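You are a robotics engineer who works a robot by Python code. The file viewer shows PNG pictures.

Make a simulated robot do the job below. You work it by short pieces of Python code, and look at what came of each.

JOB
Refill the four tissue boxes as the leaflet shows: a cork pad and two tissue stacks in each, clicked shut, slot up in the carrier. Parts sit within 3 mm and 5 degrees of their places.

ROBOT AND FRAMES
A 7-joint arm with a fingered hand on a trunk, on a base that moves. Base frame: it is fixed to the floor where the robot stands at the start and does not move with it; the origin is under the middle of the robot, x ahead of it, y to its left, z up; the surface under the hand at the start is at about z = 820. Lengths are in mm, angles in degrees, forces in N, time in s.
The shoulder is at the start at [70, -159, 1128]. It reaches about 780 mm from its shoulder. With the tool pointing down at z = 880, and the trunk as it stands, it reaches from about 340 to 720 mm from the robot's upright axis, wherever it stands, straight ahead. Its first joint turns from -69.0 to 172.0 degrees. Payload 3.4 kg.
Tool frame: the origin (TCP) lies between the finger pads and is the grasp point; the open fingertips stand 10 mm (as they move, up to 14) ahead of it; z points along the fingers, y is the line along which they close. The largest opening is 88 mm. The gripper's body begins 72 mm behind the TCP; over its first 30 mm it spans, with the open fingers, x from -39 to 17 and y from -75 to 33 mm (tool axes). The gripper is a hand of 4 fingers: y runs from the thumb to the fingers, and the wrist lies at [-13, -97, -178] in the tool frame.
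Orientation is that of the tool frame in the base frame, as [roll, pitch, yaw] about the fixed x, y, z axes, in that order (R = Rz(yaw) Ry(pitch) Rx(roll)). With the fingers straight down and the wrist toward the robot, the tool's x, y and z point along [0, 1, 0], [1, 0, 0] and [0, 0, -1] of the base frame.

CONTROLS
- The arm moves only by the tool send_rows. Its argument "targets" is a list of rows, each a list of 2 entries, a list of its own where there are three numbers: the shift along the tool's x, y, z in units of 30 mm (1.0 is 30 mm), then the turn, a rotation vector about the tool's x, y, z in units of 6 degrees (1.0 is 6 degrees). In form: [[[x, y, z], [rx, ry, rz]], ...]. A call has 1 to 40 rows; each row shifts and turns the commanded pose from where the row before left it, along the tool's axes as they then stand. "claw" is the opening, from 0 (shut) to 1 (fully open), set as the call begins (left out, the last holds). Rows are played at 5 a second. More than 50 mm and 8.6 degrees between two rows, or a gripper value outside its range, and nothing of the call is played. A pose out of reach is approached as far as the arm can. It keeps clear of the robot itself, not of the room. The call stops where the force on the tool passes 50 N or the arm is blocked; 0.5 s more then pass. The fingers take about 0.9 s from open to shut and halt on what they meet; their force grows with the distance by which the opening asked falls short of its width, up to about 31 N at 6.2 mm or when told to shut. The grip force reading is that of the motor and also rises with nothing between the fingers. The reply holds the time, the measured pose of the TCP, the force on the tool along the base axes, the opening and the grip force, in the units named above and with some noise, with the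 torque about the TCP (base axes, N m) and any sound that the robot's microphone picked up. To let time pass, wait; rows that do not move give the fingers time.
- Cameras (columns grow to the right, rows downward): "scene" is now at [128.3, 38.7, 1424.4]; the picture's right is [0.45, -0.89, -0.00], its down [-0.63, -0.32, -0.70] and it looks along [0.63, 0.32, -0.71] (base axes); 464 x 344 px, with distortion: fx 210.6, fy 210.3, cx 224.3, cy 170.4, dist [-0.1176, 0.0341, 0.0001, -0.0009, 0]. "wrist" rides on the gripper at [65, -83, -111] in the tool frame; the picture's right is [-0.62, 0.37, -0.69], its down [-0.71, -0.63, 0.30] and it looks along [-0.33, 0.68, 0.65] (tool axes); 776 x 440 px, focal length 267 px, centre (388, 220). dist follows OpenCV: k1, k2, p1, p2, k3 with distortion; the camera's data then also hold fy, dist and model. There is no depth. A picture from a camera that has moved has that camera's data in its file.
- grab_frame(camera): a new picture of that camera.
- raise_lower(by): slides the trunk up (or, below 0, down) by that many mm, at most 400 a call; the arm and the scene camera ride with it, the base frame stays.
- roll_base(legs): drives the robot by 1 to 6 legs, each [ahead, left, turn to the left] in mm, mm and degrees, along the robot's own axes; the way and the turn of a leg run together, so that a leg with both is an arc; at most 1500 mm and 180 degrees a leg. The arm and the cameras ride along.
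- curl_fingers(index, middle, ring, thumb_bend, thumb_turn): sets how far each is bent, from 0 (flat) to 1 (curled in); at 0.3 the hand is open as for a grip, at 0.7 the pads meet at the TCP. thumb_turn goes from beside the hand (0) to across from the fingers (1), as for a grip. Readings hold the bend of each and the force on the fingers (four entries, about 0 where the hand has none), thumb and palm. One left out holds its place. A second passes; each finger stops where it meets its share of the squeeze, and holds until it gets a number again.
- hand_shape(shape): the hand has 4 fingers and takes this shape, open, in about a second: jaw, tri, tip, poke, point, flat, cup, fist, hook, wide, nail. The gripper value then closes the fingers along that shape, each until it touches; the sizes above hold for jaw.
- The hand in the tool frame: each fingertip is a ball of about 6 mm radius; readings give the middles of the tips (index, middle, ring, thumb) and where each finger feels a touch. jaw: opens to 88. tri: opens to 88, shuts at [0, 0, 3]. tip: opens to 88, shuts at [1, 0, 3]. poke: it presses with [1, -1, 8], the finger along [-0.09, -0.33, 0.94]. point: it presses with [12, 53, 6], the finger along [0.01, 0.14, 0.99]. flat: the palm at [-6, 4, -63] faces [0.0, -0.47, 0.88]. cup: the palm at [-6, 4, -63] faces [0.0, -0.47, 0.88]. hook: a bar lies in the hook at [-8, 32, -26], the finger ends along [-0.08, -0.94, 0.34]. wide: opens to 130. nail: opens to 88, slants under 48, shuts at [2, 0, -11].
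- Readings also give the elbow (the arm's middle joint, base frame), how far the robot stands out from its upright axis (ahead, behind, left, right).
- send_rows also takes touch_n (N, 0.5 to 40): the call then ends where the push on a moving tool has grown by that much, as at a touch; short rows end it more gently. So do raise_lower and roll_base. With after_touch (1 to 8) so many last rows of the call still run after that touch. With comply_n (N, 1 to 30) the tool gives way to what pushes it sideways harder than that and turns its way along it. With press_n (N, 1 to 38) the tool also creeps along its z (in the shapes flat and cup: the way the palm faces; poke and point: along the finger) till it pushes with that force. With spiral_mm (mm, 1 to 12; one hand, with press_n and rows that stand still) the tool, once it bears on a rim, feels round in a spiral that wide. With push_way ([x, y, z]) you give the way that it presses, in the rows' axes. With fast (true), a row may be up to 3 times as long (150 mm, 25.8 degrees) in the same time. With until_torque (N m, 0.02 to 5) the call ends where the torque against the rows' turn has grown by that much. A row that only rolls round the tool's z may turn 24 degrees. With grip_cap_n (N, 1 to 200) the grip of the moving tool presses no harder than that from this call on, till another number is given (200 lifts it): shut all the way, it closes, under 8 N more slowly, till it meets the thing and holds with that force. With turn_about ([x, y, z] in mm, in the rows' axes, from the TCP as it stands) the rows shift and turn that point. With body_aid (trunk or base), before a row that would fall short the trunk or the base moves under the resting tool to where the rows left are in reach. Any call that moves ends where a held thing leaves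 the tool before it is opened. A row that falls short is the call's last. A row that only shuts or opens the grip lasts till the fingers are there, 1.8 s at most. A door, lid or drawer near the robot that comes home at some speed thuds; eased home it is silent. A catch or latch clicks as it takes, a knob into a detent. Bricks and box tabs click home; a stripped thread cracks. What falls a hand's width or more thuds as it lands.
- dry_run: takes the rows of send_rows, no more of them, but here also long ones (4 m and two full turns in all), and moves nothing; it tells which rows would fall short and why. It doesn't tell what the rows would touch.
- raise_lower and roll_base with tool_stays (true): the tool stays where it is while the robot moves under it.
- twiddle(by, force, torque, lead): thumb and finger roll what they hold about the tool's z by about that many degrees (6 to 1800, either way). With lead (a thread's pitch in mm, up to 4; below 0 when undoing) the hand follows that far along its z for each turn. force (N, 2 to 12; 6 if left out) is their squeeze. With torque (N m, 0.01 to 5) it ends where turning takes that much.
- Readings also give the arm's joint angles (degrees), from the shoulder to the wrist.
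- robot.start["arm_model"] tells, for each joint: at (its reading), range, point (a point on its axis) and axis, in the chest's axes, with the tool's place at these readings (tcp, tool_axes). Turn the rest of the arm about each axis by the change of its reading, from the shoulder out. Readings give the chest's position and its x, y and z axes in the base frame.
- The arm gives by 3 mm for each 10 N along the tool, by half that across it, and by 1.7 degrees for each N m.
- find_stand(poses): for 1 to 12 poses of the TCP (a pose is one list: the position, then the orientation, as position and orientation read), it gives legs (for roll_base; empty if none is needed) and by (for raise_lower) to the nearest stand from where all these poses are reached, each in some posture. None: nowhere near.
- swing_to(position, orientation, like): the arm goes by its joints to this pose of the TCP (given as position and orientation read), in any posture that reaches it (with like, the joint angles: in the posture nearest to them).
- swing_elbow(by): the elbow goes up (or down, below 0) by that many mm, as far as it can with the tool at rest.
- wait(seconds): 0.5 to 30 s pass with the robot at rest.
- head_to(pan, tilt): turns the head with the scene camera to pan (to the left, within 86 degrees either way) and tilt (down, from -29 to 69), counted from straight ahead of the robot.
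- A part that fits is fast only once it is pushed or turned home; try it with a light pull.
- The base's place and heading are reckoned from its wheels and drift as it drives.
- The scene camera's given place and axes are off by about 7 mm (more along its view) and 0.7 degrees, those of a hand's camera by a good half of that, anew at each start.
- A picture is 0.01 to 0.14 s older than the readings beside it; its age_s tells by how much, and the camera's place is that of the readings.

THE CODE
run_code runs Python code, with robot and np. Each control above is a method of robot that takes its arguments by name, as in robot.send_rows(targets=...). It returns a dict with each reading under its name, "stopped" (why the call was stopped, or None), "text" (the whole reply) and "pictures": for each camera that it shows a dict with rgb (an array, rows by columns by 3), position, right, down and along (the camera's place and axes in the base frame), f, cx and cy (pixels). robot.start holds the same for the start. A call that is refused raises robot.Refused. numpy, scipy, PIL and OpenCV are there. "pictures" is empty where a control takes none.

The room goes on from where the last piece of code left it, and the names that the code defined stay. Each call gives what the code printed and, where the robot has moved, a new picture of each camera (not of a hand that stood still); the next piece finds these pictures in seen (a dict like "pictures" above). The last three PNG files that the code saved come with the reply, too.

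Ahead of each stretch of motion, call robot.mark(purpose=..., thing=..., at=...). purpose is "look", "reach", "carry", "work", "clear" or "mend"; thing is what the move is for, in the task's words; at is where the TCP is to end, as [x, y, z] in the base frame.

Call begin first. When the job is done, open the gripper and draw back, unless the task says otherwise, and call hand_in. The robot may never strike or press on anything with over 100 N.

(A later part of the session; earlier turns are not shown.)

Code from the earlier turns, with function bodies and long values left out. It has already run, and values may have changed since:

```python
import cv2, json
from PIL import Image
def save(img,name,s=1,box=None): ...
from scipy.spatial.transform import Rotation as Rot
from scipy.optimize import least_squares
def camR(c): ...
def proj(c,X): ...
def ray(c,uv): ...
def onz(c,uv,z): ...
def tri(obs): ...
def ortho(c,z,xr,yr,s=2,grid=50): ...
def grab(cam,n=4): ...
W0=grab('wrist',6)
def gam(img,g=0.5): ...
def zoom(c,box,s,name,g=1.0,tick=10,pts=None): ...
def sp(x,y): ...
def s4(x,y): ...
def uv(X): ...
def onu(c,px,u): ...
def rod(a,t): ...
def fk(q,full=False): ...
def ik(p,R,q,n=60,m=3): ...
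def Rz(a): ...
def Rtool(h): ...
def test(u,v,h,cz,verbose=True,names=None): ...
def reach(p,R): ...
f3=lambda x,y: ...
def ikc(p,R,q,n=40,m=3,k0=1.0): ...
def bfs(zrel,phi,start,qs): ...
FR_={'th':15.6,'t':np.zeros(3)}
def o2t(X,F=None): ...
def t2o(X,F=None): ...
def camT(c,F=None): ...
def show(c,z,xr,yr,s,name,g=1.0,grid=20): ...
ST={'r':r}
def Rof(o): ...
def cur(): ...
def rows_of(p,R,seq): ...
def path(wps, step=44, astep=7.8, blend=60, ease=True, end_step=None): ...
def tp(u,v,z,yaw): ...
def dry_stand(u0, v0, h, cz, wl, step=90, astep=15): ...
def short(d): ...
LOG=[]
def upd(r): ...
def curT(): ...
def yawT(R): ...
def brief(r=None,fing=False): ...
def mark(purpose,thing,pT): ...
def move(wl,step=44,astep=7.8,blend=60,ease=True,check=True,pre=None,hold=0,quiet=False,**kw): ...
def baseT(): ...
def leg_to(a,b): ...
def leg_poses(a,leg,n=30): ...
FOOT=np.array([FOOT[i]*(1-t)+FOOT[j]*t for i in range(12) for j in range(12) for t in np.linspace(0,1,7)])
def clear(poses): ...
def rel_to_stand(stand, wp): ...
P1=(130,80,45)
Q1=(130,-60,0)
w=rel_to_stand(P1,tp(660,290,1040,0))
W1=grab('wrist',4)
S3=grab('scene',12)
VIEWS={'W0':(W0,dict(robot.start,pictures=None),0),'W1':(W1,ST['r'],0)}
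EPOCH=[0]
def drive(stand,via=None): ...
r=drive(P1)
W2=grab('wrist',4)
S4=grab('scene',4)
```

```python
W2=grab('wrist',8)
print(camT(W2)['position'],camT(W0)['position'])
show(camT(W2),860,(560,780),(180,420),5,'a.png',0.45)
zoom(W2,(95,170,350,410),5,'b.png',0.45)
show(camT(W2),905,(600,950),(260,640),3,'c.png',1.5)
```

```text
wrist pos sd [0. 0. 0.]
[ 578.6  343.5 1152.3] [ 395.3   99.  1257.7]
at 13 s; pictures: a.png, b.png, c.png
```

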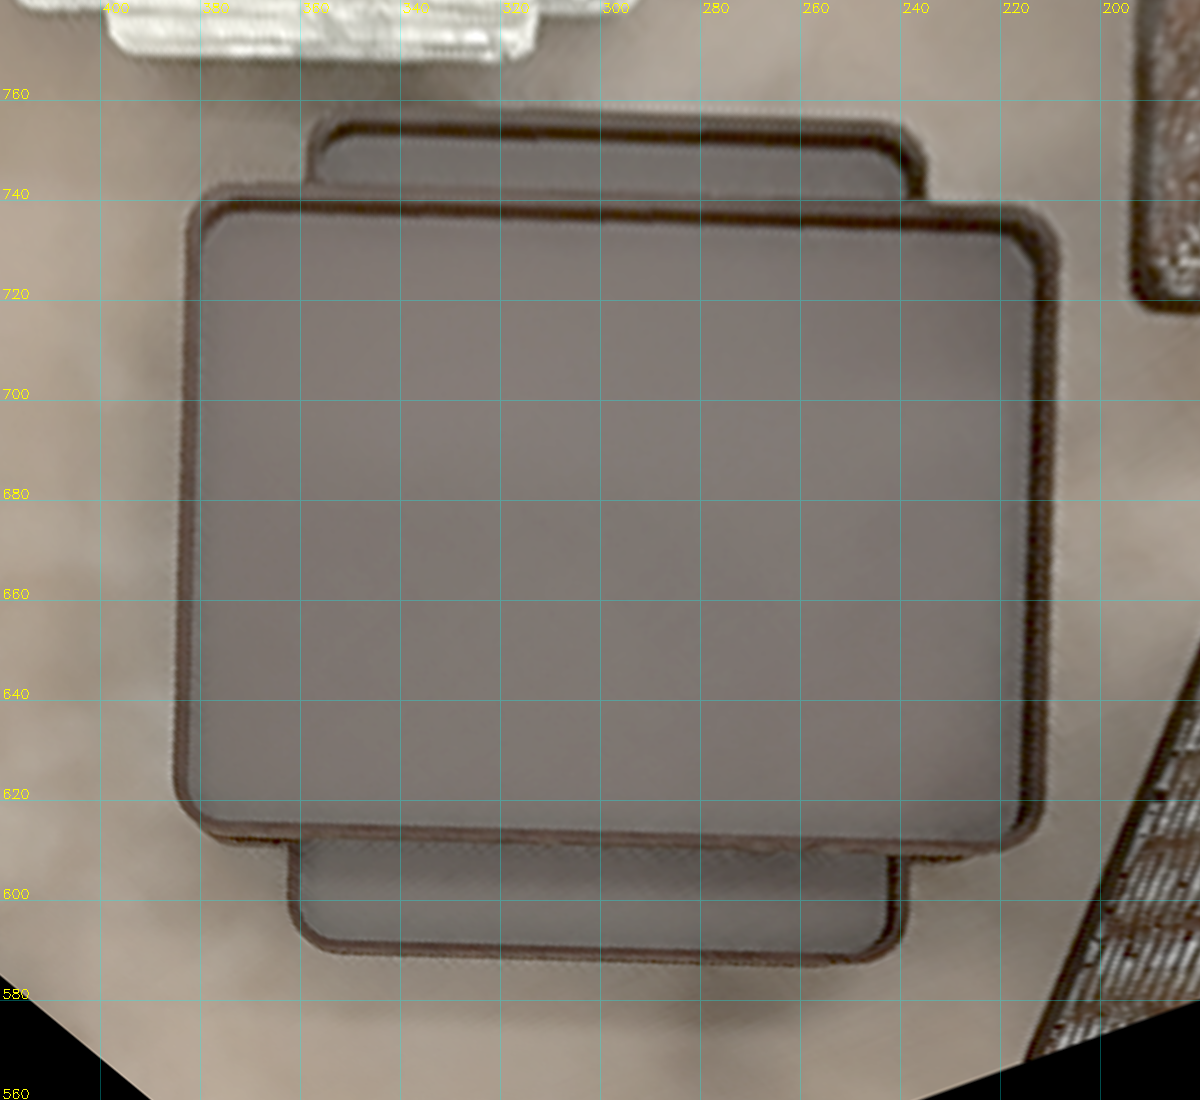

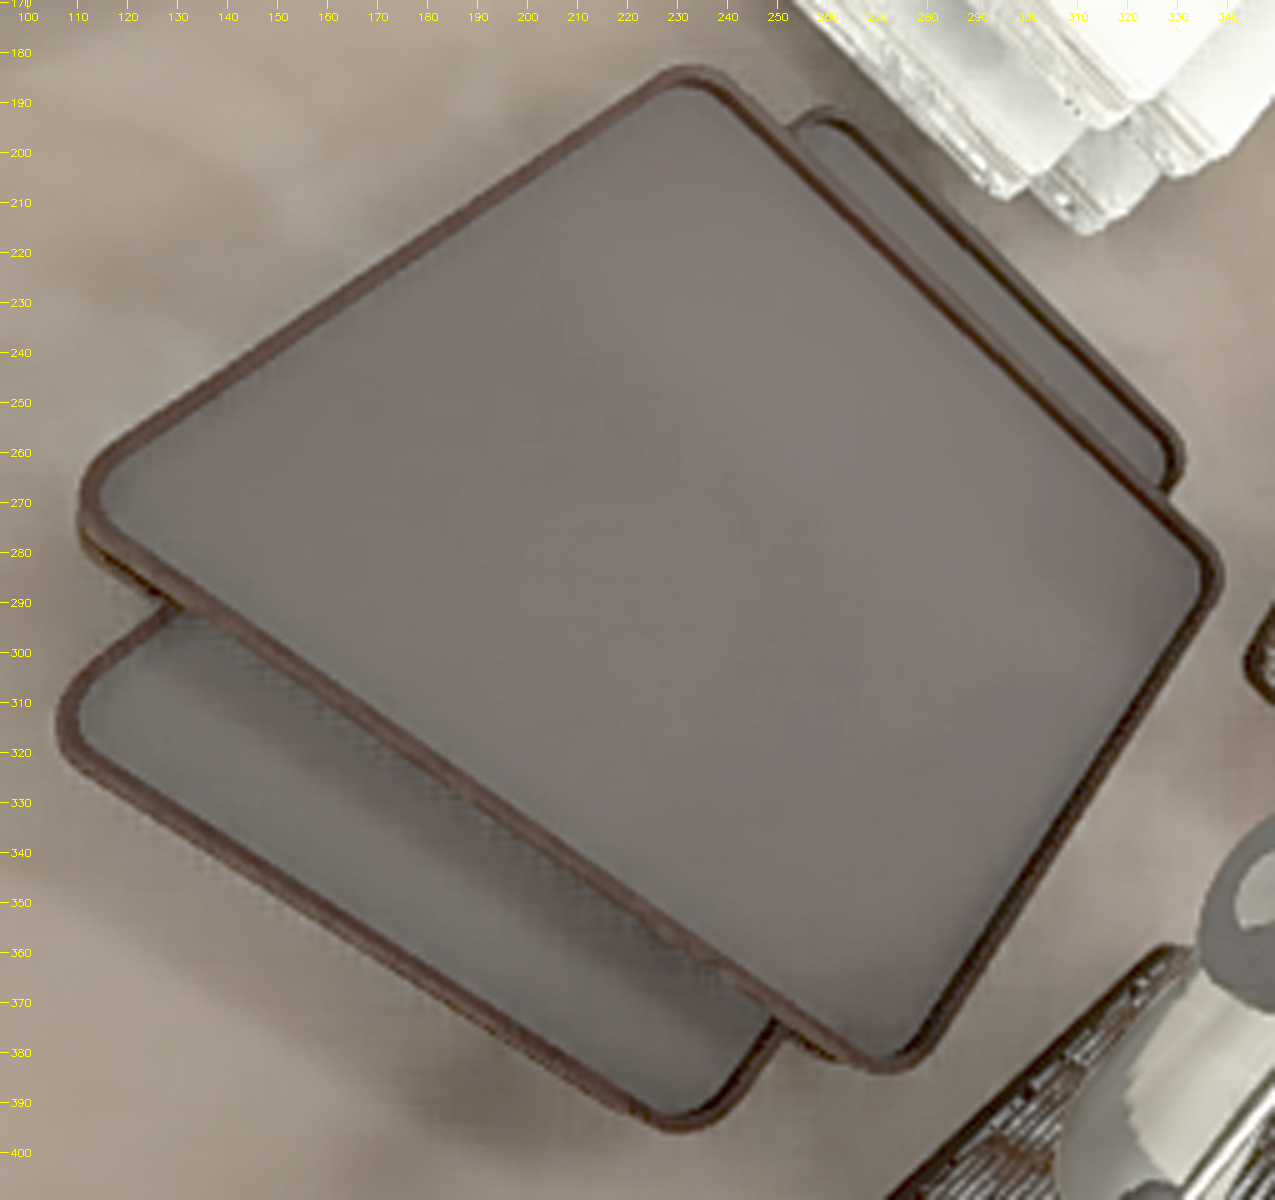

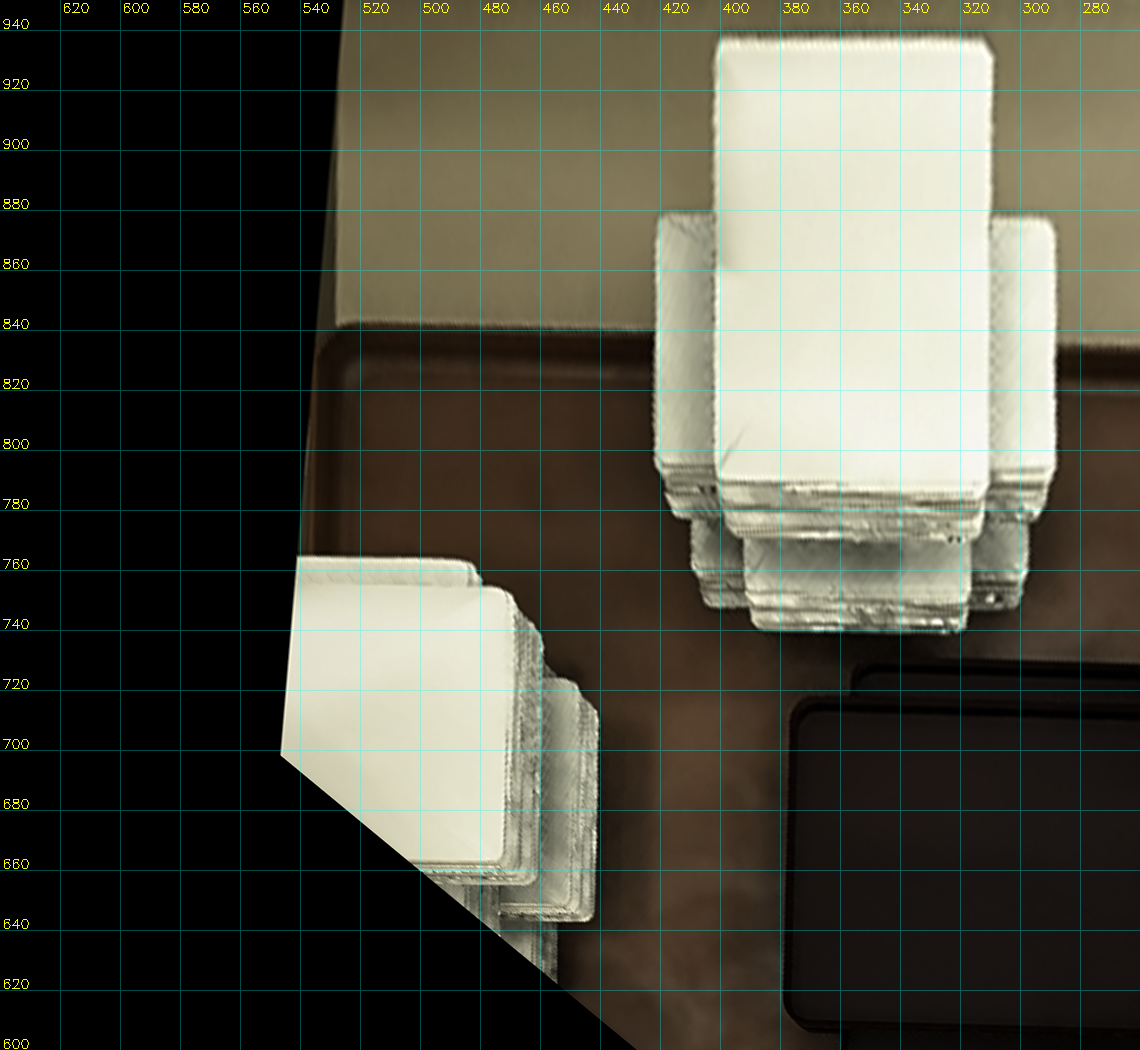

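```python
def camTool(c,r):
    p=np.array(r['position']);R=Rof(r['orientation']);d=dict(c);d['position']=R.T@(c['position']-p)
    for k in('right','down','along'): d[k]=R.T@c[k]
    return d
for k,(c,r,e) in VIEWS.items():
    d=camTool(c,r);print(k,np.round(d['position'],2),np.round(Rot.from_matrix(camR(d)).as_rotvec(degrees=True),2).tolist(),r['fingertips'])
    print(proj(d,r['fingertips']))
def tipcirc(d,tips):
    out=[]
    for t in np.array(tips):
        v=t-d['position'];v/=np.linalg.norm(v);a=np.cross(v,[1,0,0]);a/=np.linalg.norm(a);b=np.cross(v,a)
        out+= [t]+[t+6*(np.cos(s)*a+np.sin(s)*b) for s in np.linspace(0,2*np.pi,24)]
    return proj(d,out)
d=camTool(W1,VIEWS['W1'][1]);pts=tipcirc(d,VIEWS['W1'][1]['fingertips'])
zoom(W1,(285,330,385,440),9,'a.png',0.6,pts=pts)
d=camTool(W2,VIEWS['W2'][1]);pts=tipcirc(d,VIEWS['W2'][1]['fingertips'])
zoom(W2,(400,150,490,230),12,'b.png',0.6,pts=pts)
d=camTool(W0,VIEWS['W0'][1]);pts=tipcirc(d,VIEWS['W0'][1]['fingertips'])
zoom(W0,(300,170,480,380),5,'c.png',0.6,pts=pts)
```

```text
W0 [  64.6  -82.6 -109.8] [-45.18, 43.58, 128.38] [[5.4, 48.5, 1.8], [-9.6, 50.3, 3.2], [-22.7, 50.2, 0.2], [-1.0, -50.5, 0.9]]
[[398.9 210.2]
 [411.1 224.8]
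 [425.1 236.6]
 [331.3 358.8]]
W1 [  66.1  -82.1 -111.9] [-45.14, 43.74, 128.47] [[4.5, 69.7, -12.0], [-8.5, 71.1, -11.2], [-22.7, 71.5, -14.7], [0.0, -71.3, -13.2]]
[[422.6 189.8]
 [432.6 202.6]
 [447.4 214.8]
 [320.5 421.7]]
W2 [  64.3  -82.3 -109.6] [-45.08, 43.79, 128.48] [[4.5, 69.7, -12.0], [-8.5, 71.1, -11.2], [-22.7, 71.5, -14.7], [0.0, -71.3, -13.2]]
[[423.9 186.7]
 [434.  199.7]
 [448.9 212. ]
 [321.  420.1]]
at 13 s; pictures: a.png, b.png, c.png
```

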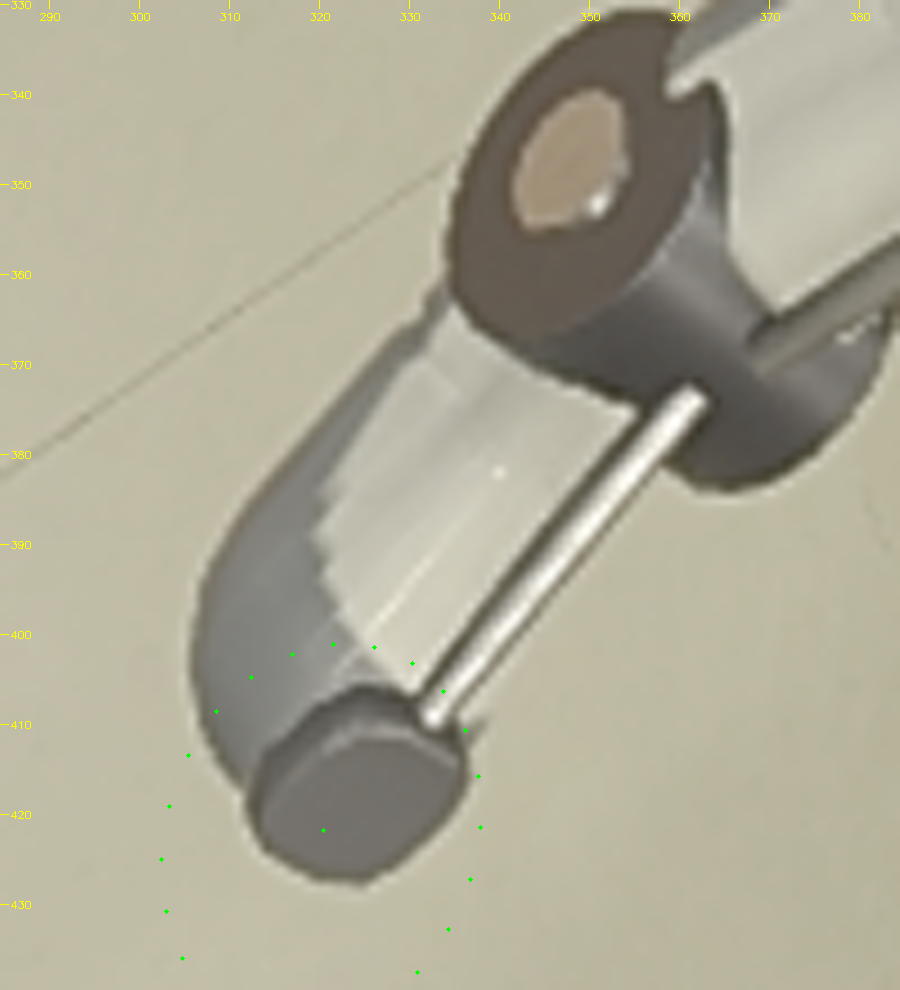

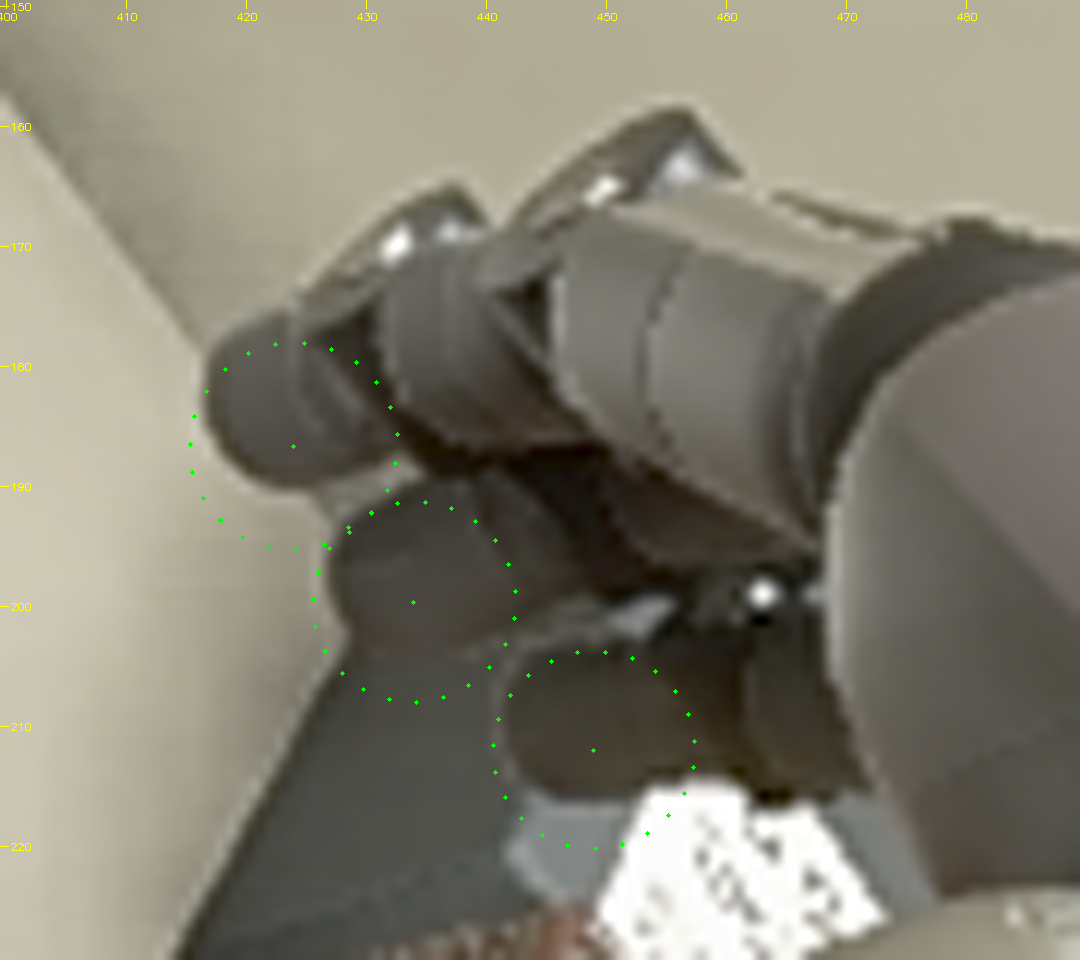

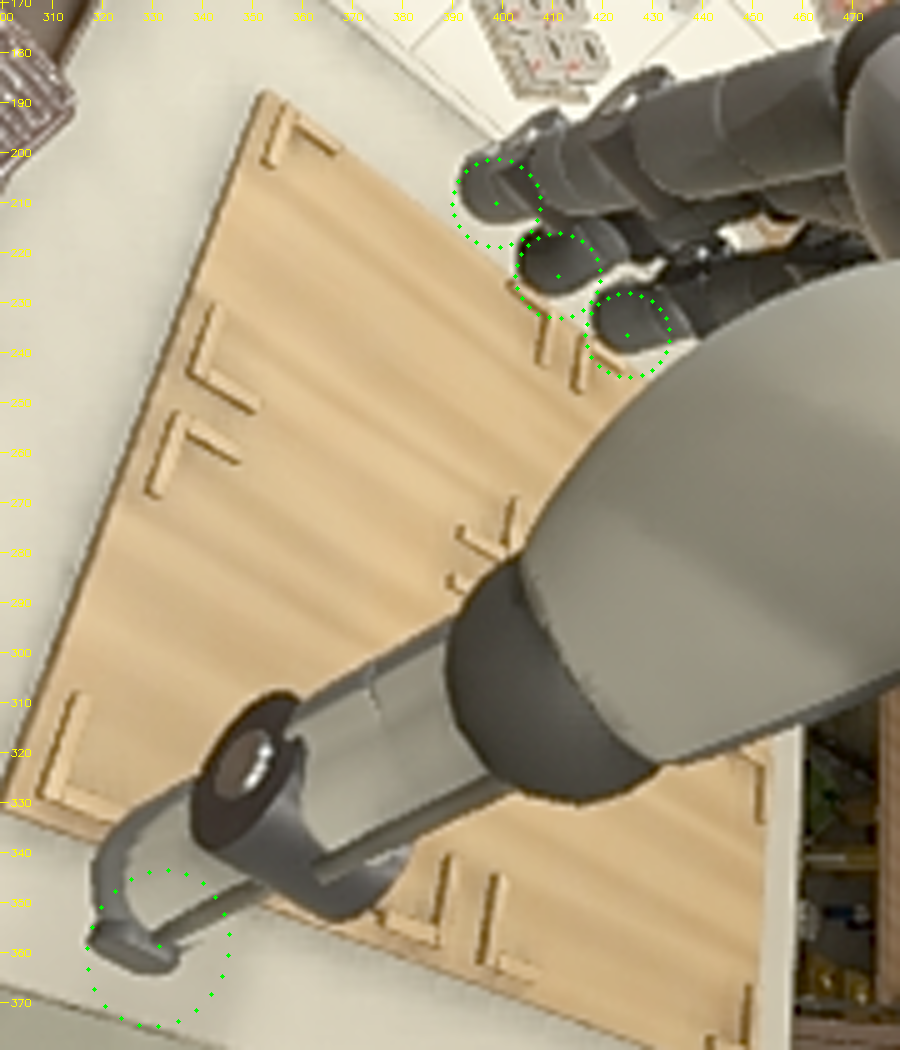

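```python
np.set_printoptions(precision=2)
for i in range(3):
    r=upd(robot.wait(seconds=0.5)); c=robot.grab_frame(camera='wrist')['pictures']['wrist']
    d=camTool(c,r);print(r['position'],r['orientation'],c['position'],d['position'],Rot.from_matrix(camR(d)).as_rotvec(degrees=True),r['fingertips'],list(r['pictures'].keys()) if r.get('pictures') else None)
print(W2['position'])
```

```text
[560.5, 445.6, 1042.1] [-179.8, -0.1, 104.8] [ 464.8  486.7 1152.1] [  64.37  -82.41 -109.6 ] [-45.1   43.78 128.46] [[4.5, 69.7, -12.0], [-8.5, 71.1, -11.2], [-22.7, 71.5, -14.7], [0.0, -71.3, -13.2]] None
[560.5, 445.6, 1042.1] [-179.8, -0.1, 104.8] [ 464.8  486.8 1152.1] [  64.47  -82.38 -109.6 ] [-45.11  43.78 128.46] [[4.5, 69.7, -12.0], [-8.5, 71.1, -11.2], [-22.7, 71.5, -14.7], [0.0, -71.3, -13.2]] None
[560.5, 445.7, 1042.1] [-179.8, -0.1, 104.8] [ 464.8  486.8 1152.1] [  64.37  -82.41 -109.6 ] [-45.11  43.77 128.46] [[4.5, 69.7, -12.0], [-8.5, 71.1, -11.2], [-22.7, 71.5, -14.7], [0.0, -71.3, -13.2]] None
[ 464.9  486.4 1152.3]
at 15 s; pictures: scene, wrist
```

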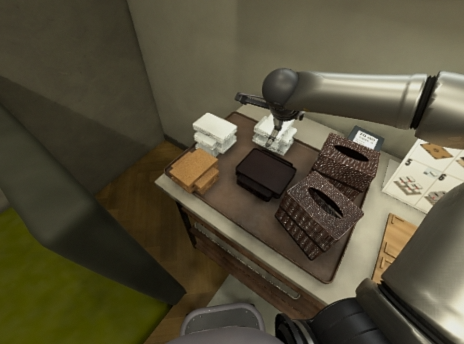

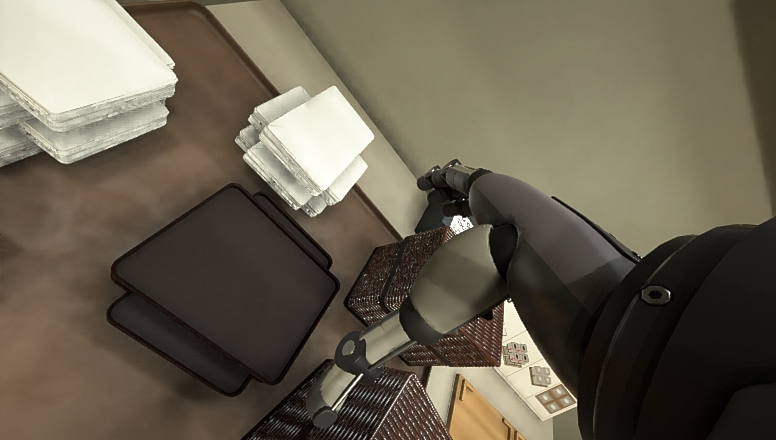

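```python
from scipy.ndimage import gaussian_filter1d, map_coordinates
MOUNT={'dp':np.array([-2.0,-1.9,0.9]),'dr':np.zeros(3)}   # corrections in the tool frame
NOMP=np.array([64.6,-82.6,-110.5]);NOMR=Rot.from_rotvec([-45.13,43.72,128.44],degrees=True).as_matrix()
def toolOfCam(c):
    R=camR(c)@NOMR.T; return c['position']-R@NOMP,R
def mountcam(c,p,R,M=None):
    M=M or MOUNT; d=dict(c); d['position']=p+R@(NOMP+M['dp'])
    Rc=R@Rot.from_rotvec(M['dr'],degrees=True).as_matrix()@NOMR
    d['right'],d['down'],d['along']=Rc.T; return d
def calcam(c,M=None):
    p,R=toolOfCam(c); return mountcam(c,p,R,M)
def handmask(tips):
    m=np.zeros((440,776),np.uint8)
    d=mountcam(W0,np.zeros(3),np.eye(3));t=proj(d,tips)
    cv2.fillPoly(m,[np.int32([(396,318),(404,285),(420,252),(450,232),(466,222),(464,185),(474,166),(500,170),(560,192),(645,250),(690,228),(776,210),(776,440),(575,440),(575,420),(535,370),(505,305),(445,340),(425,352),(405,340)])],1)
    th=t[3];el=th+np.array([32,-48]) if tips[3][1]<-60 else th+np.array([28,-30])
    for a,b,w in ((th,th+[2,-12],46),(th,el,44),(el,el,62),(el,(420,312),44)):
        cv2.line(m,tuple(np.int32(a)),tuple(np.int32(b)),1,w)
    for k in range(3):
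        cv2.line(m,tuple(np.int32(t[k])),(470,int(180+14*k)),1,24)
    cv2.line(m,tuple(np.int32(t[0]+[12,-12])),(470,168),1,22)
    return m
def shot(name=None,n=4):
    ps=[robot.grab_frame(camera='wrist')['pictures']['wrist'] for i in range(n)]
    c=dict(ps[-1]); c['rgb']=np.clip(np.mean([p['rgb'].astype(float) for p in ps],0)+0.5,0,255).astype(np.uint8)
    c['r']={k:v for k,v in ST['r'].items() if k!='pictures'};c['epoch']=EPOCH[0];c['mask']=handmask(ST['r']['fingertips']);c['F']=dict(FR_)
    if name: SH[name]=c
    return c
SH={}
for k,(c,r,e) in VIEWS.items():
    c['r']=r;c['epoch']=e;c['mask']=handmask(r['fingertips']);c['F']=dict(FR_);SH[k]=c
def tc(c,M=None): return camT(calcam(c,M),c['F'])
def chan(c,name):
    a=c['rgb'].astype(float)
    if name=='L': return 16*np.sqrt(a.mean(2)+2)
    if name=='B': return a[...,2]
    if name=='R': return a[...,0]
    if name=='RB': return a[...,0]-a[...,2]
    if name=='S': return 200*(a[...,0]-a[...,2])/(a[...,0]+a[...,2]+20)
def find_edge(c,A,B,nrm,w,ch='L',kind='+',seg=10,thr=2.0,img=None,sig=0.7):
    img=chan(c,ch) if img is None else img
    A=np.array(A,float);B=np.array(B,float);n=max(1,int(round(np.linalg.norm(B-A)/seg)));out=[]
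    for i in range(n):
        Pm=A+(B-A)*(i+0.5)/n
        if (Pm-c['position'])@c['along']<20: continue
        q=proj(c,[Pm,Pm+nrm,Pm+(B-A)/np.linalg.norm(B-A)]);t=q[2]-q[0];t/=np.linalg.norm(t)
        pxmm=abs(np.cross(t,q[1]-q[0]))
        if pxmm<0.15: continue
        st=0.2/pxmm; ww=w+3/pxmm
        offs=np.arange(-ww,ww+st,st);ss=(i+np.linspace(0.05,0.95,12))/n
        G=A+ss[:,None,None]*(B-A)+offs[None,:,None]*np.array(nrm)
        U=proj(c,G.reshape(-1,3))
        if U[:,0].min()<1 or U[:,1].min()<1 or U[:,0].max()>img.shape[1]-2 or U[:,1].max()>img.shape[0]-2: continue
        if 'mask' in c and c['mask'][U[:,1].round().astype(int),U[:,0].round().astype(int)].any(): continue
        pr=map_coordinates(img,[U[:,1],U[:,0]],order=1).reshape(len(ss),-1).mean(0)
        if kind in('+','-','a'):
            g=gaussian_filter1d(pr,sig/0.2,order=1)/0.2; g={'+':g,'-':-g,'a':abs(g)}[kind]
        else:
            g=gaussian_filter1d(pr,1.0/0.2,order=2)/0.04*(1 if kind=='v' else -1)
        pk=[j for j in range(1,len(g)-1) if g[j]>=g[j-1] and g[j]>g[j+1] and abs(offs[j])<=w and g[j]>thr]
        if not pk: continue
        j=max(pk,key=lambda j:g[j]*(1-0.3*(offs[j]/w)**2))
        o=offs[j]+st*0.5*(g[j-1]-g[j+1])/(g[j-1]-2*g[j]+g[j+1])
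        out.append(proj(c,Pm+o*np.array(nrm))[0])
    return out
def line_res(c,A,B,pts):
    q=proj(c,[A,B]);t=(q[1]-q[0])/np.linalg.norm(q[1]-q[0]);return np.cross(t,np.array(pts)-q[0])
# a part: centre u,v, top z, yaw (heading of its short axis), L (long), W (short), tilts
def partR(m): return Rz(m['yaw'])@Rot.from_rotvec([m.get('ta',0),m.get('tb',0),0],degrees=True).as_matrix()
def spec_seg(m,s):
    side,dz,ins,kind,ch,a,b=s[:7]
    dz=m[dz] if isinstance(dz,str) else dz; ins=m[ins] if isinstance(ins,str) else ins
    R=partR(m);c=np.array([m['u'],m['v'],m['z']])
    if side in('far','near'):
        sg=1 if side=='far' else -1; A=[sg*(m['W']/2-ins),a,-dz];B=[sg*(m['W']/2-ins),b,-dz];n=[sg,0,0]
    else:
        sg=1 if side=='left' else -1; A=[a,sg*(m['L']/2-ins),-dz];B=[b,sg*(m['L']/2-ins),-dz];n=[0,sg,0]
    return c+R@A,c+R@B,R@n
def fit_part(cs,m,specs,free=('u','v','yaw'),ws=(5,2.5,1.5),verbose=True,thr=2.0,prior=None):
    if isinstance(cs,dict): cs=[cs];specs=[specs]
    m=dict(m);imgs=[{} for c in cs];m0=dict(m)
    for w in ws:
        obs=[]
        for c,sp_,im in zip(cs,specs,imgs):
            for s in sp_:
                if s[4] not in im: im[s[4]]=chan(c,s[4])
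                A,B,n=spec_seg(m,s);pts=find_edge(c,A,B,n,w,s[4],s[3],img=im[s[4]],thr=thr)
                if pts: obs.append((c,s,np.array(pts)))
        def res(x):
            mm=dict(m,**dict(zip(free,x)))
            rr=[line_res(c,*spec_seg(mm,s)[:2],pts) for c,s,pts in obs]
            rr.append([(mm[k]-m0[k])/(prior or {}).get(k,50)*0.3 for k in free])
            return np.concatenate(rr)
        so=least_squares(res,[m.get(k,0) for k in free],loss='soft_l1' if w>2 else 'cauchy',f_scale=0.4)
        m.update(zip(free,map(float,so.x)))
    if verbose:
        print({k:round(v,2) for k,v in m.items()})
        print('   ',' | '.join('%s/%s n%d %.2f±%.2f'%(s[0],s[3],len(p),np.median(line_res(c,*spec_seg(m,s)[:2],p)),np.std(line_res(c,*spec_seg(m,s)[:2],p))) for c,s,p in obs))
    return m,obs
def outline(m,dz=0,ins=0,rad=6):
    pts=[]
    for sx,sy,a0 in((1,1,0),(-1,1,90),(-1,-1,180),(1,-1,270)):
        for a in np.radians(np.linspace(a0,a0+90,6)):
            pts.append([sx*(m['W']/2-ins-rad)+rad*np.cos(a),sy*(m['L']/2-ins-rad)+rad*np.sin(a),-dz])
    pts.append(pts[0]);pts=np.array(pts)
    pts=np.concatenate([np.linspace(pts[i],pts[i+1],max(1,int(np.linalg.norm(pts[i+1]-pts[i])/3)),endpoint=False) for i in range(len(pts)-1)])
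    return pts@partR(m).T+[m['u'],m['v'],m['z']]
def overlay(c,name,lines=(),obs=(),box=None,s=3,g=0.6,mask=False):
    if box is None:
        q=np.concatenate([proj(c,l) for l in lines]);box=(int(max(0,q[:,0].min()-25)),int(max(0,q[:,1].min()-25)),int(min(776,q[:,0].max()+25)),int(min(440,q[:,1].max()+25)))
    a=gam(c['rgb'],g)
    if mask: a=(a*(1-0.3*c['mask'][...,None])).astype(np.uint8)
    a=cv2.resize(a[box[1]:box[3],box[0]:box[2]],None,fx=s,fy=s,interpolation=cv2.INTER_CUBIC)
    cols=[(0,255,0),(0,255,255),(255,255,0),(255,0,255),(80,160,255)]
    f=lambda p:(int(round(((p[0]-box[0]+0.5)*s-0.5)*16)),int(round(((p[1]-box[1]+0.5)*s-0.5)*16)))
    for i,l in enumerate(lines):
        for p in proj(c,l):
            if abs(p).max()<3000: cv2.circle(a,f(p),14,cols[i%5],-1,cv2.LINE_AA,4)
    for cc,sp_,pts in obs:
        if cc is c:
            for p in pts: cv2.circle(a,f(p),40,(255,0,0),1,cv2.LINE_AA,4)
    Image.fromarray(a).save(name)
def plate_specs(c,m,held=False):
    R=partR(m);l=R.T@(c['position']-[m['u'],m['v'],m['z']]);sp_=[]
    for side,d,hw,ext in(('far',l[0],m['W']/2,m['L']/2),('near',-l[0],m['W']/2,m['L']/2),('left',l[1],m['L']/2,m['W']/2),('right',-l[1],m['L']/2,m['W']/2)):
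        e=ext-11
        if d<hw-60: sp_.append((side,3,3,'v','L',-e,e))
        if side in('left','right') or held: sp_.append((side,0 if d<hw else m['H'],0,'+','L',-e,e))
        elif d>hw-60: sp_.append((side,0,3,'-','L',-e,e))
    return sp_
c=tc(SH['W2'])
m=dict(u=670,v=297,z=871,yaw=-1.3,L=168,W=125,H=12)
m,obs=fit_part(c,m,plate_specs(c,m),free=('u','v','yaw','L','W'))
m2=dict(u=670,v=297,z=859,yaw=88.7,L=m['L'],W=m['W'],H=12)
m2,obs2=fit_part(c,m2,[('left',12,0,'+','L',-50,50),('right',0,0,'+','L',-50,50),('far',0,0,'+','L',65,76),('near',0,0,'+','L',65,76),('near',0,0,'+','L',-78,-72)],free=('u','v','yaw','z'))
overlay(c,'a.png',[outline(m,rad=9),outline(m2,rad=9)],obs+obs2,s=5,g=0.45,mask=True)
```

```text
{'u': 670.38, 'v': 296.71, 'z': 871, 'yaw': -1.55, 'L': 167.94, 'W': 125.73, 'H': 12}
    far/v n15 -0.00±0.06 | near/- n15 -0.00±0.03 | left/+ n10 -0.04±0.11 | right/v n10 0.45±0.22 | right/+ n10 -0.27±0.04
{'u': 670.05, 'v': 298.24, 'z': 861.69, 'yaw': 88.48, 'L': 167.94, 'W': 125.73, 'H': 12}
    left/+ n10 0.00±0.07 | right/+ n9 -0.00±1.01 | far/+ n1 -3.49±0.00 | near/+ n1 -0.06±0.00 | near/+ n1 0.22±0.00
at 15 s; pictures: a.png
```

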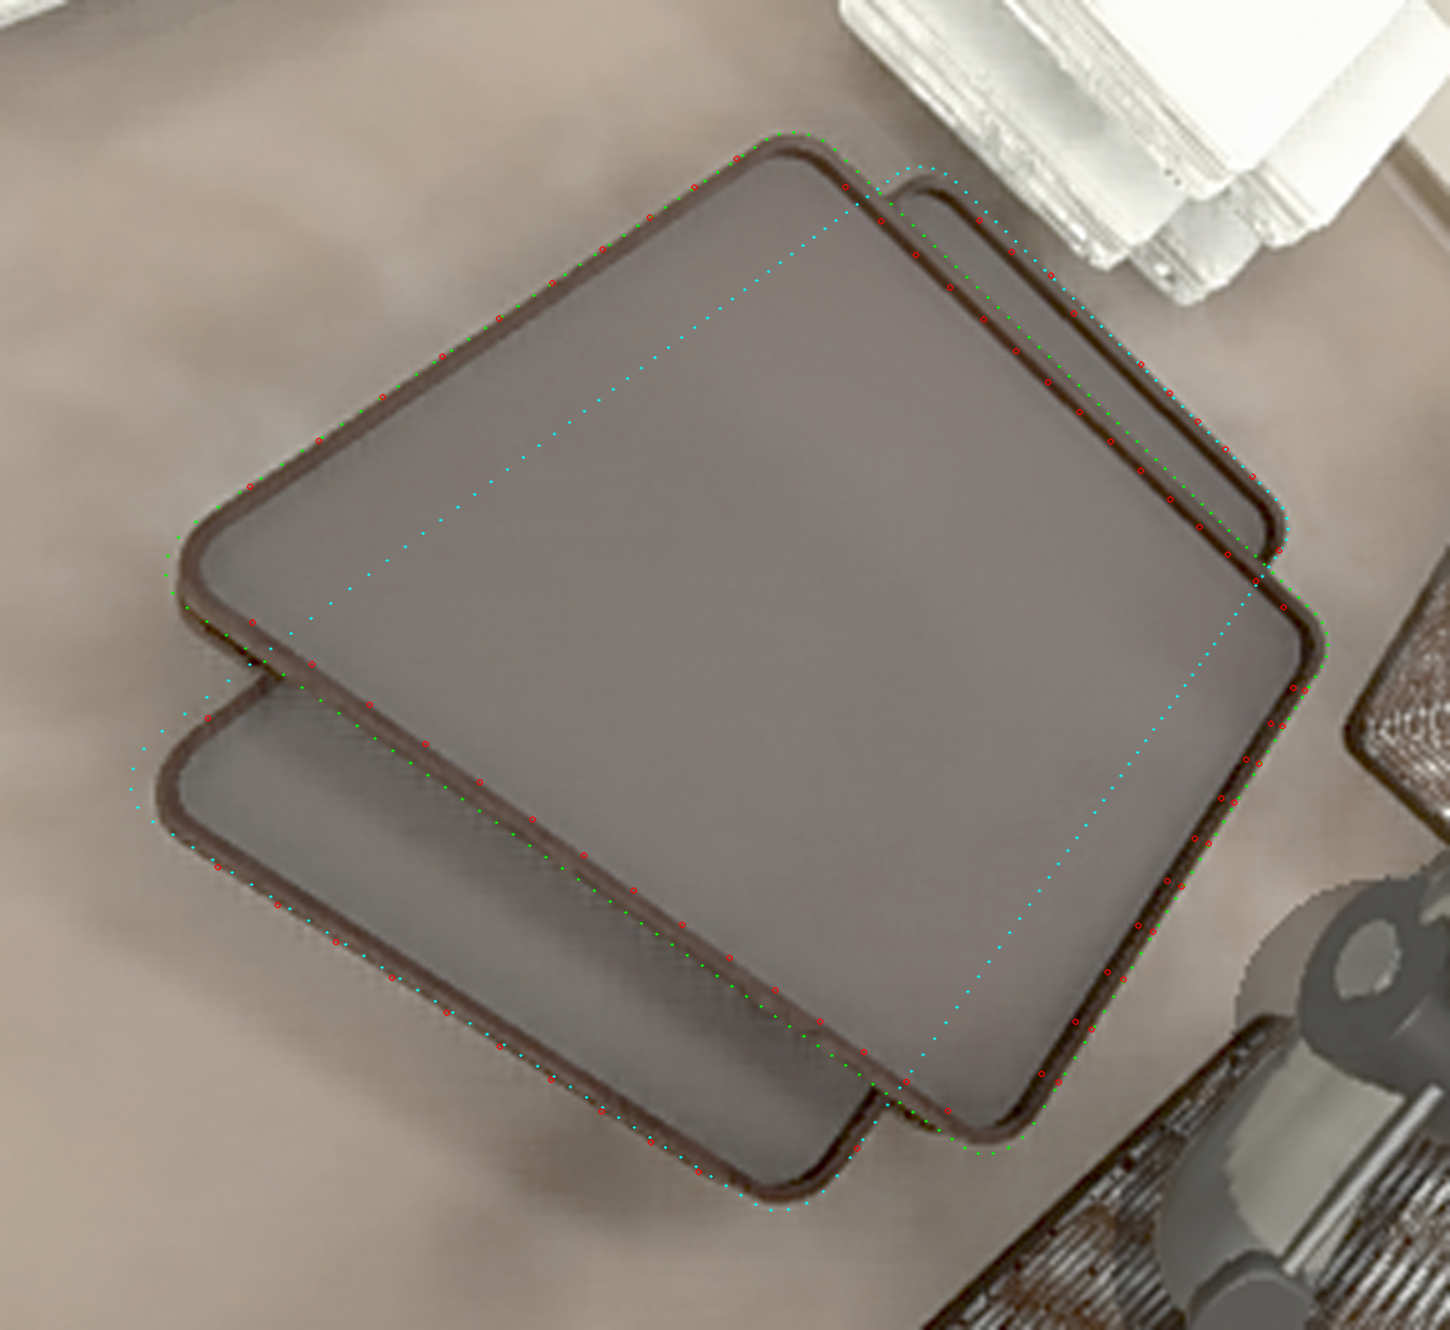

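```python
d=mountcam(W0,np.zeros(3),np.eye(3))
def onx(c,px,x):
    D=ray(c,px);t=(x-c['position'][0])/D[:,0];return c['position']+D*t[:,None]
def sideview(c,x,name,g=0.6,s=7):
    ys=np.arange(-95,100,1/s);zs=np.arange(-90,25,1/s);Y,Z=np.meshgrid(ys,zs)
    U=proj(d,np.c_[np.full(Y.size,x),Y.ravel(),Z.ravel()]).astype(np.float32).reshape(Y.shape+(2,))
    im=cv2.remap(gam(c['rgb'],g),U[...,0],U[...,1],cv2.INTER_CUBIC);ov=im.copy()
    for y in range(-90,100,10): cv2.line(ov,(int((y+95)*s),0),(int((y+95)*s),im.shape[0]),(0,255,255),1)
    for z in range(-90,25,10): cv2.line(ov,(0,int((z+90)*s)),(im.shape[1],int((z+90)*s)),(0,255,255),1)
    im=cv2.addWeighted(im,0.8,ov,0.2,0)
    for y in range(-90,100,10): cv2.putText(im,str(y),(int((y+95)*s),12),0,0.4,(255,255,0),1)
    for z in range(-80,25,10): cv2.putText(im,str(z),(0,int((z+90)*s)),0,0.4,(255,255,0),1)
    for t in c['r']['fingertips']: cv2.circle(im,(int((t[1]+95)*s),int((t[2]+90)*s)),6*s,(0,255,0),1)
    Image.fromarray(im).save(name)
sideview(SH['W1'],4,'a.png');sideview(SH['W0'],4,'b.png')
print(onx(d,[(348,347),(420,319),(324,417)],7),onx(d,[(358,357),(420,319),(324,417)],0),onx(d,[(349,323)],7))
zoom(S4,(245,95,310,160),14,'c.png',0.6)
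```

```text
[[  7.   -52.5  -22.11]
 [  7.   -43.13 -52.52]
 [  7.   -74.11 -27.24]] [[  0.   -52.35 -20.46]
 [  0.   -37.92 -45.34]
 [  0.   -72.81 -16.87]] [[  7.   -42.31 -14.77]]
at 15 s; pictures: a.png, b.png, c.png
```

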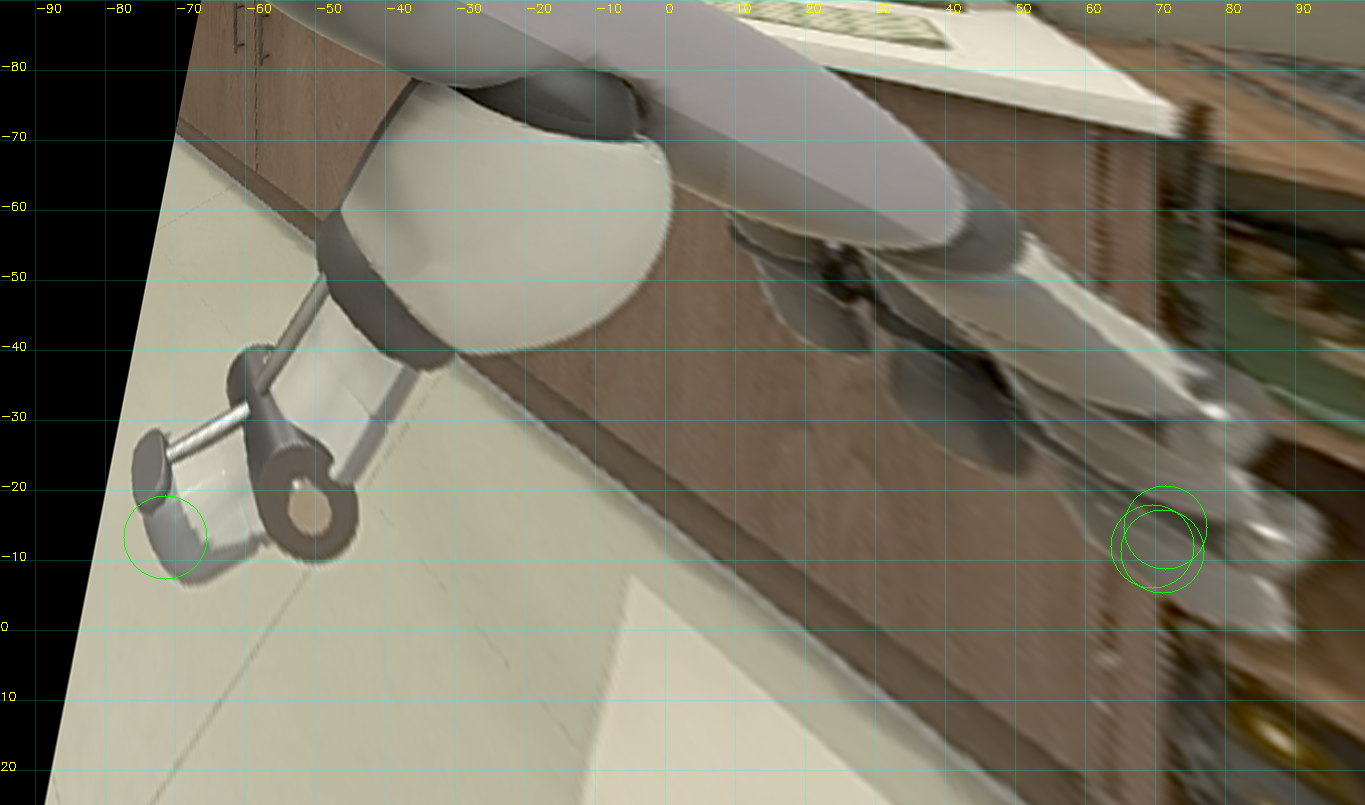

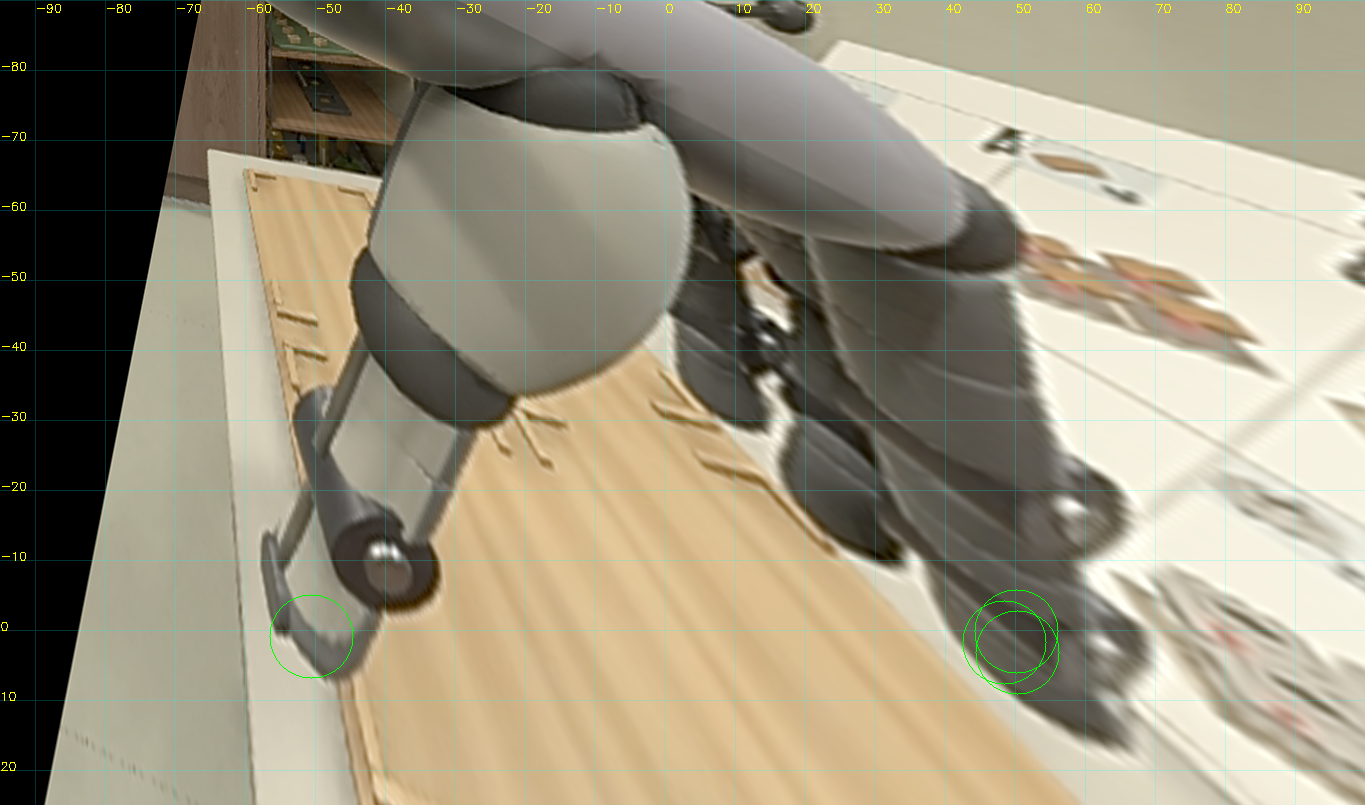

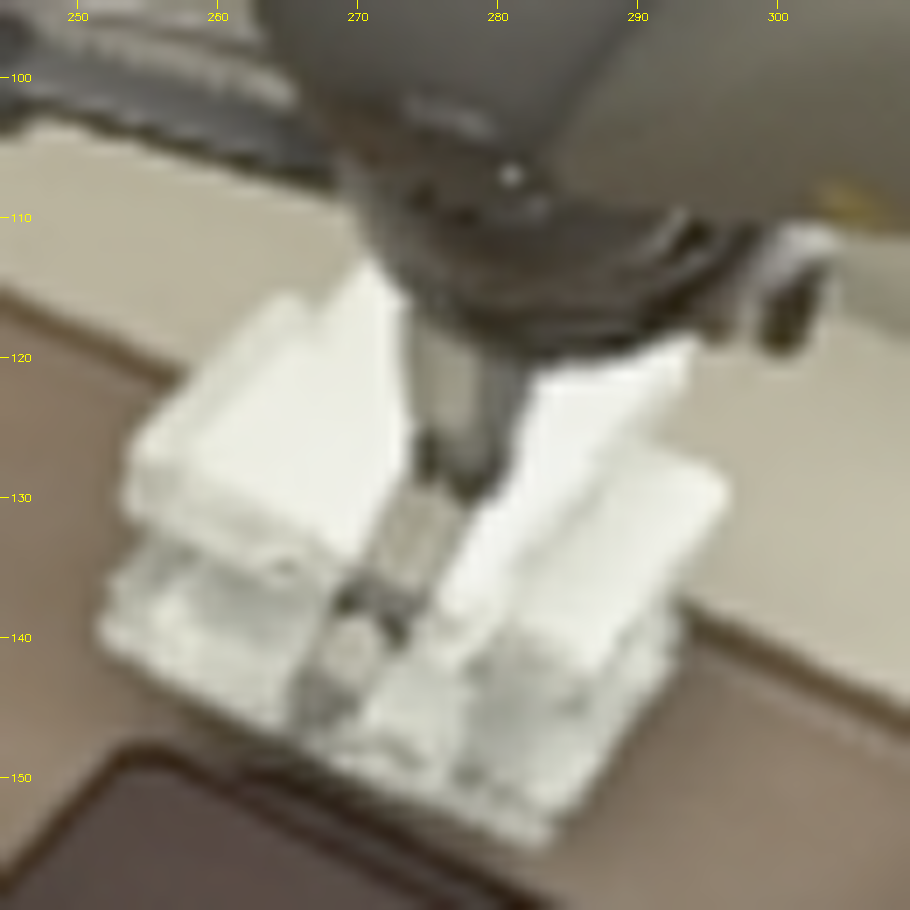

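```python
mark('reach','box base plate',[673,299,865])
r=move([tp(672,299.5,905,-1.5)],claw=0.72,hold=1);brief(r,True)
c=tc(shot('p1a'))
def plate_specs(c,m,held=False):
    R=partR(m);l=R.T@(c['position']-[m['u'],m['v'],m['z']]);sp_=[]
    for side,d,hw,ext in(('far',l[0],m['W']/2,m['L']/2),('near',-l[0],m['W']/2,m['L']/2),('left',l[1],m['L']/2,m['W']/2),('right',-l[1],m['L']/2,m['W']/2)):
        e=ext-11
        if d<hw-60: sp_.append((side,2.8,2.3,'v','L',-e,e))
        elif d>hw-2: sp_.append((side,0,2.3,'-','L',-e,e))
        if side in('left','right') or held: sp_.append((side,0 if d<hw else m['H'],0,'+','L',-e,e))
    return sp_
c2=tc(SH['W2'])
m=dict(u=672,v=296,z=864,yaw=-1.5,L=172,W=128,H=10)
m,obs=fit_part([c,c2],m,[plate_specs(c,m),plate_specs(c2,m)],free=('u','v','yaw','L','W','z'))
overlay(c,'a.png',[outline(m,rad=10)],obs,s=3,g=0.45,mask=True)
show(c,m['z'],(570,770),(195,400),6,'b.png',0.45,10)
```

```text
t 16.4 TCP [672.28 297.16 904.6 ] yaw -1.4 tilt [-0.2  0. ] F [0.6, -0.4, -0.2] T [0.03, 0.03, -0.02] gap 93.4 grip 0.0 stop None
   ["joints allow a turn about the tool's z of: [130.0, -60.0]"]
t 16.4 TCP [672.28 297.16 904.6 ] yaw -1.4 tilt [-0.2  0. ] F [0.6, -0.4, -0.2] T [0.03, 0.03, -0.02] gap 93.4 grip 0.0 stop None
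  bend [0.3, 0.28, 0.27, 0.38, 0.97] ff [0.0, 0.0, 0.1, 0.0, 0.0, 0.0] tips [[5.2, 50.6, 1.2], [-9.1, 52.8, 1.8], [-23.3, 54.6, -1.1], [-0.2, -51.4, 0.8]]
   ["joints allow a turn about the tool's z of: [130.0, -60.0]"]
{'u': 672.21, 'v': 295.92, 'z': 863.66, 'yaw': -1.51, 'L': 172.4, 'W': 128.5, 'H': 10}
    far/v n11 0.02±0.16 | near/- n13 -0.07±0.04 | left/+ n11 -0.23±0.12 | right/v n5 0.23±0.07 | right/+ n4 -0.32±0.04 | far/v n15 -0.06±0.08 | near/- n15 1.66±0.16 | left/+ n11 0.44±0.12 | right/v n11 0.01±0.38 | right/+ n11 0.02±0.04
at 16 s; pictures: scene, wrist, a.png, b.png
```

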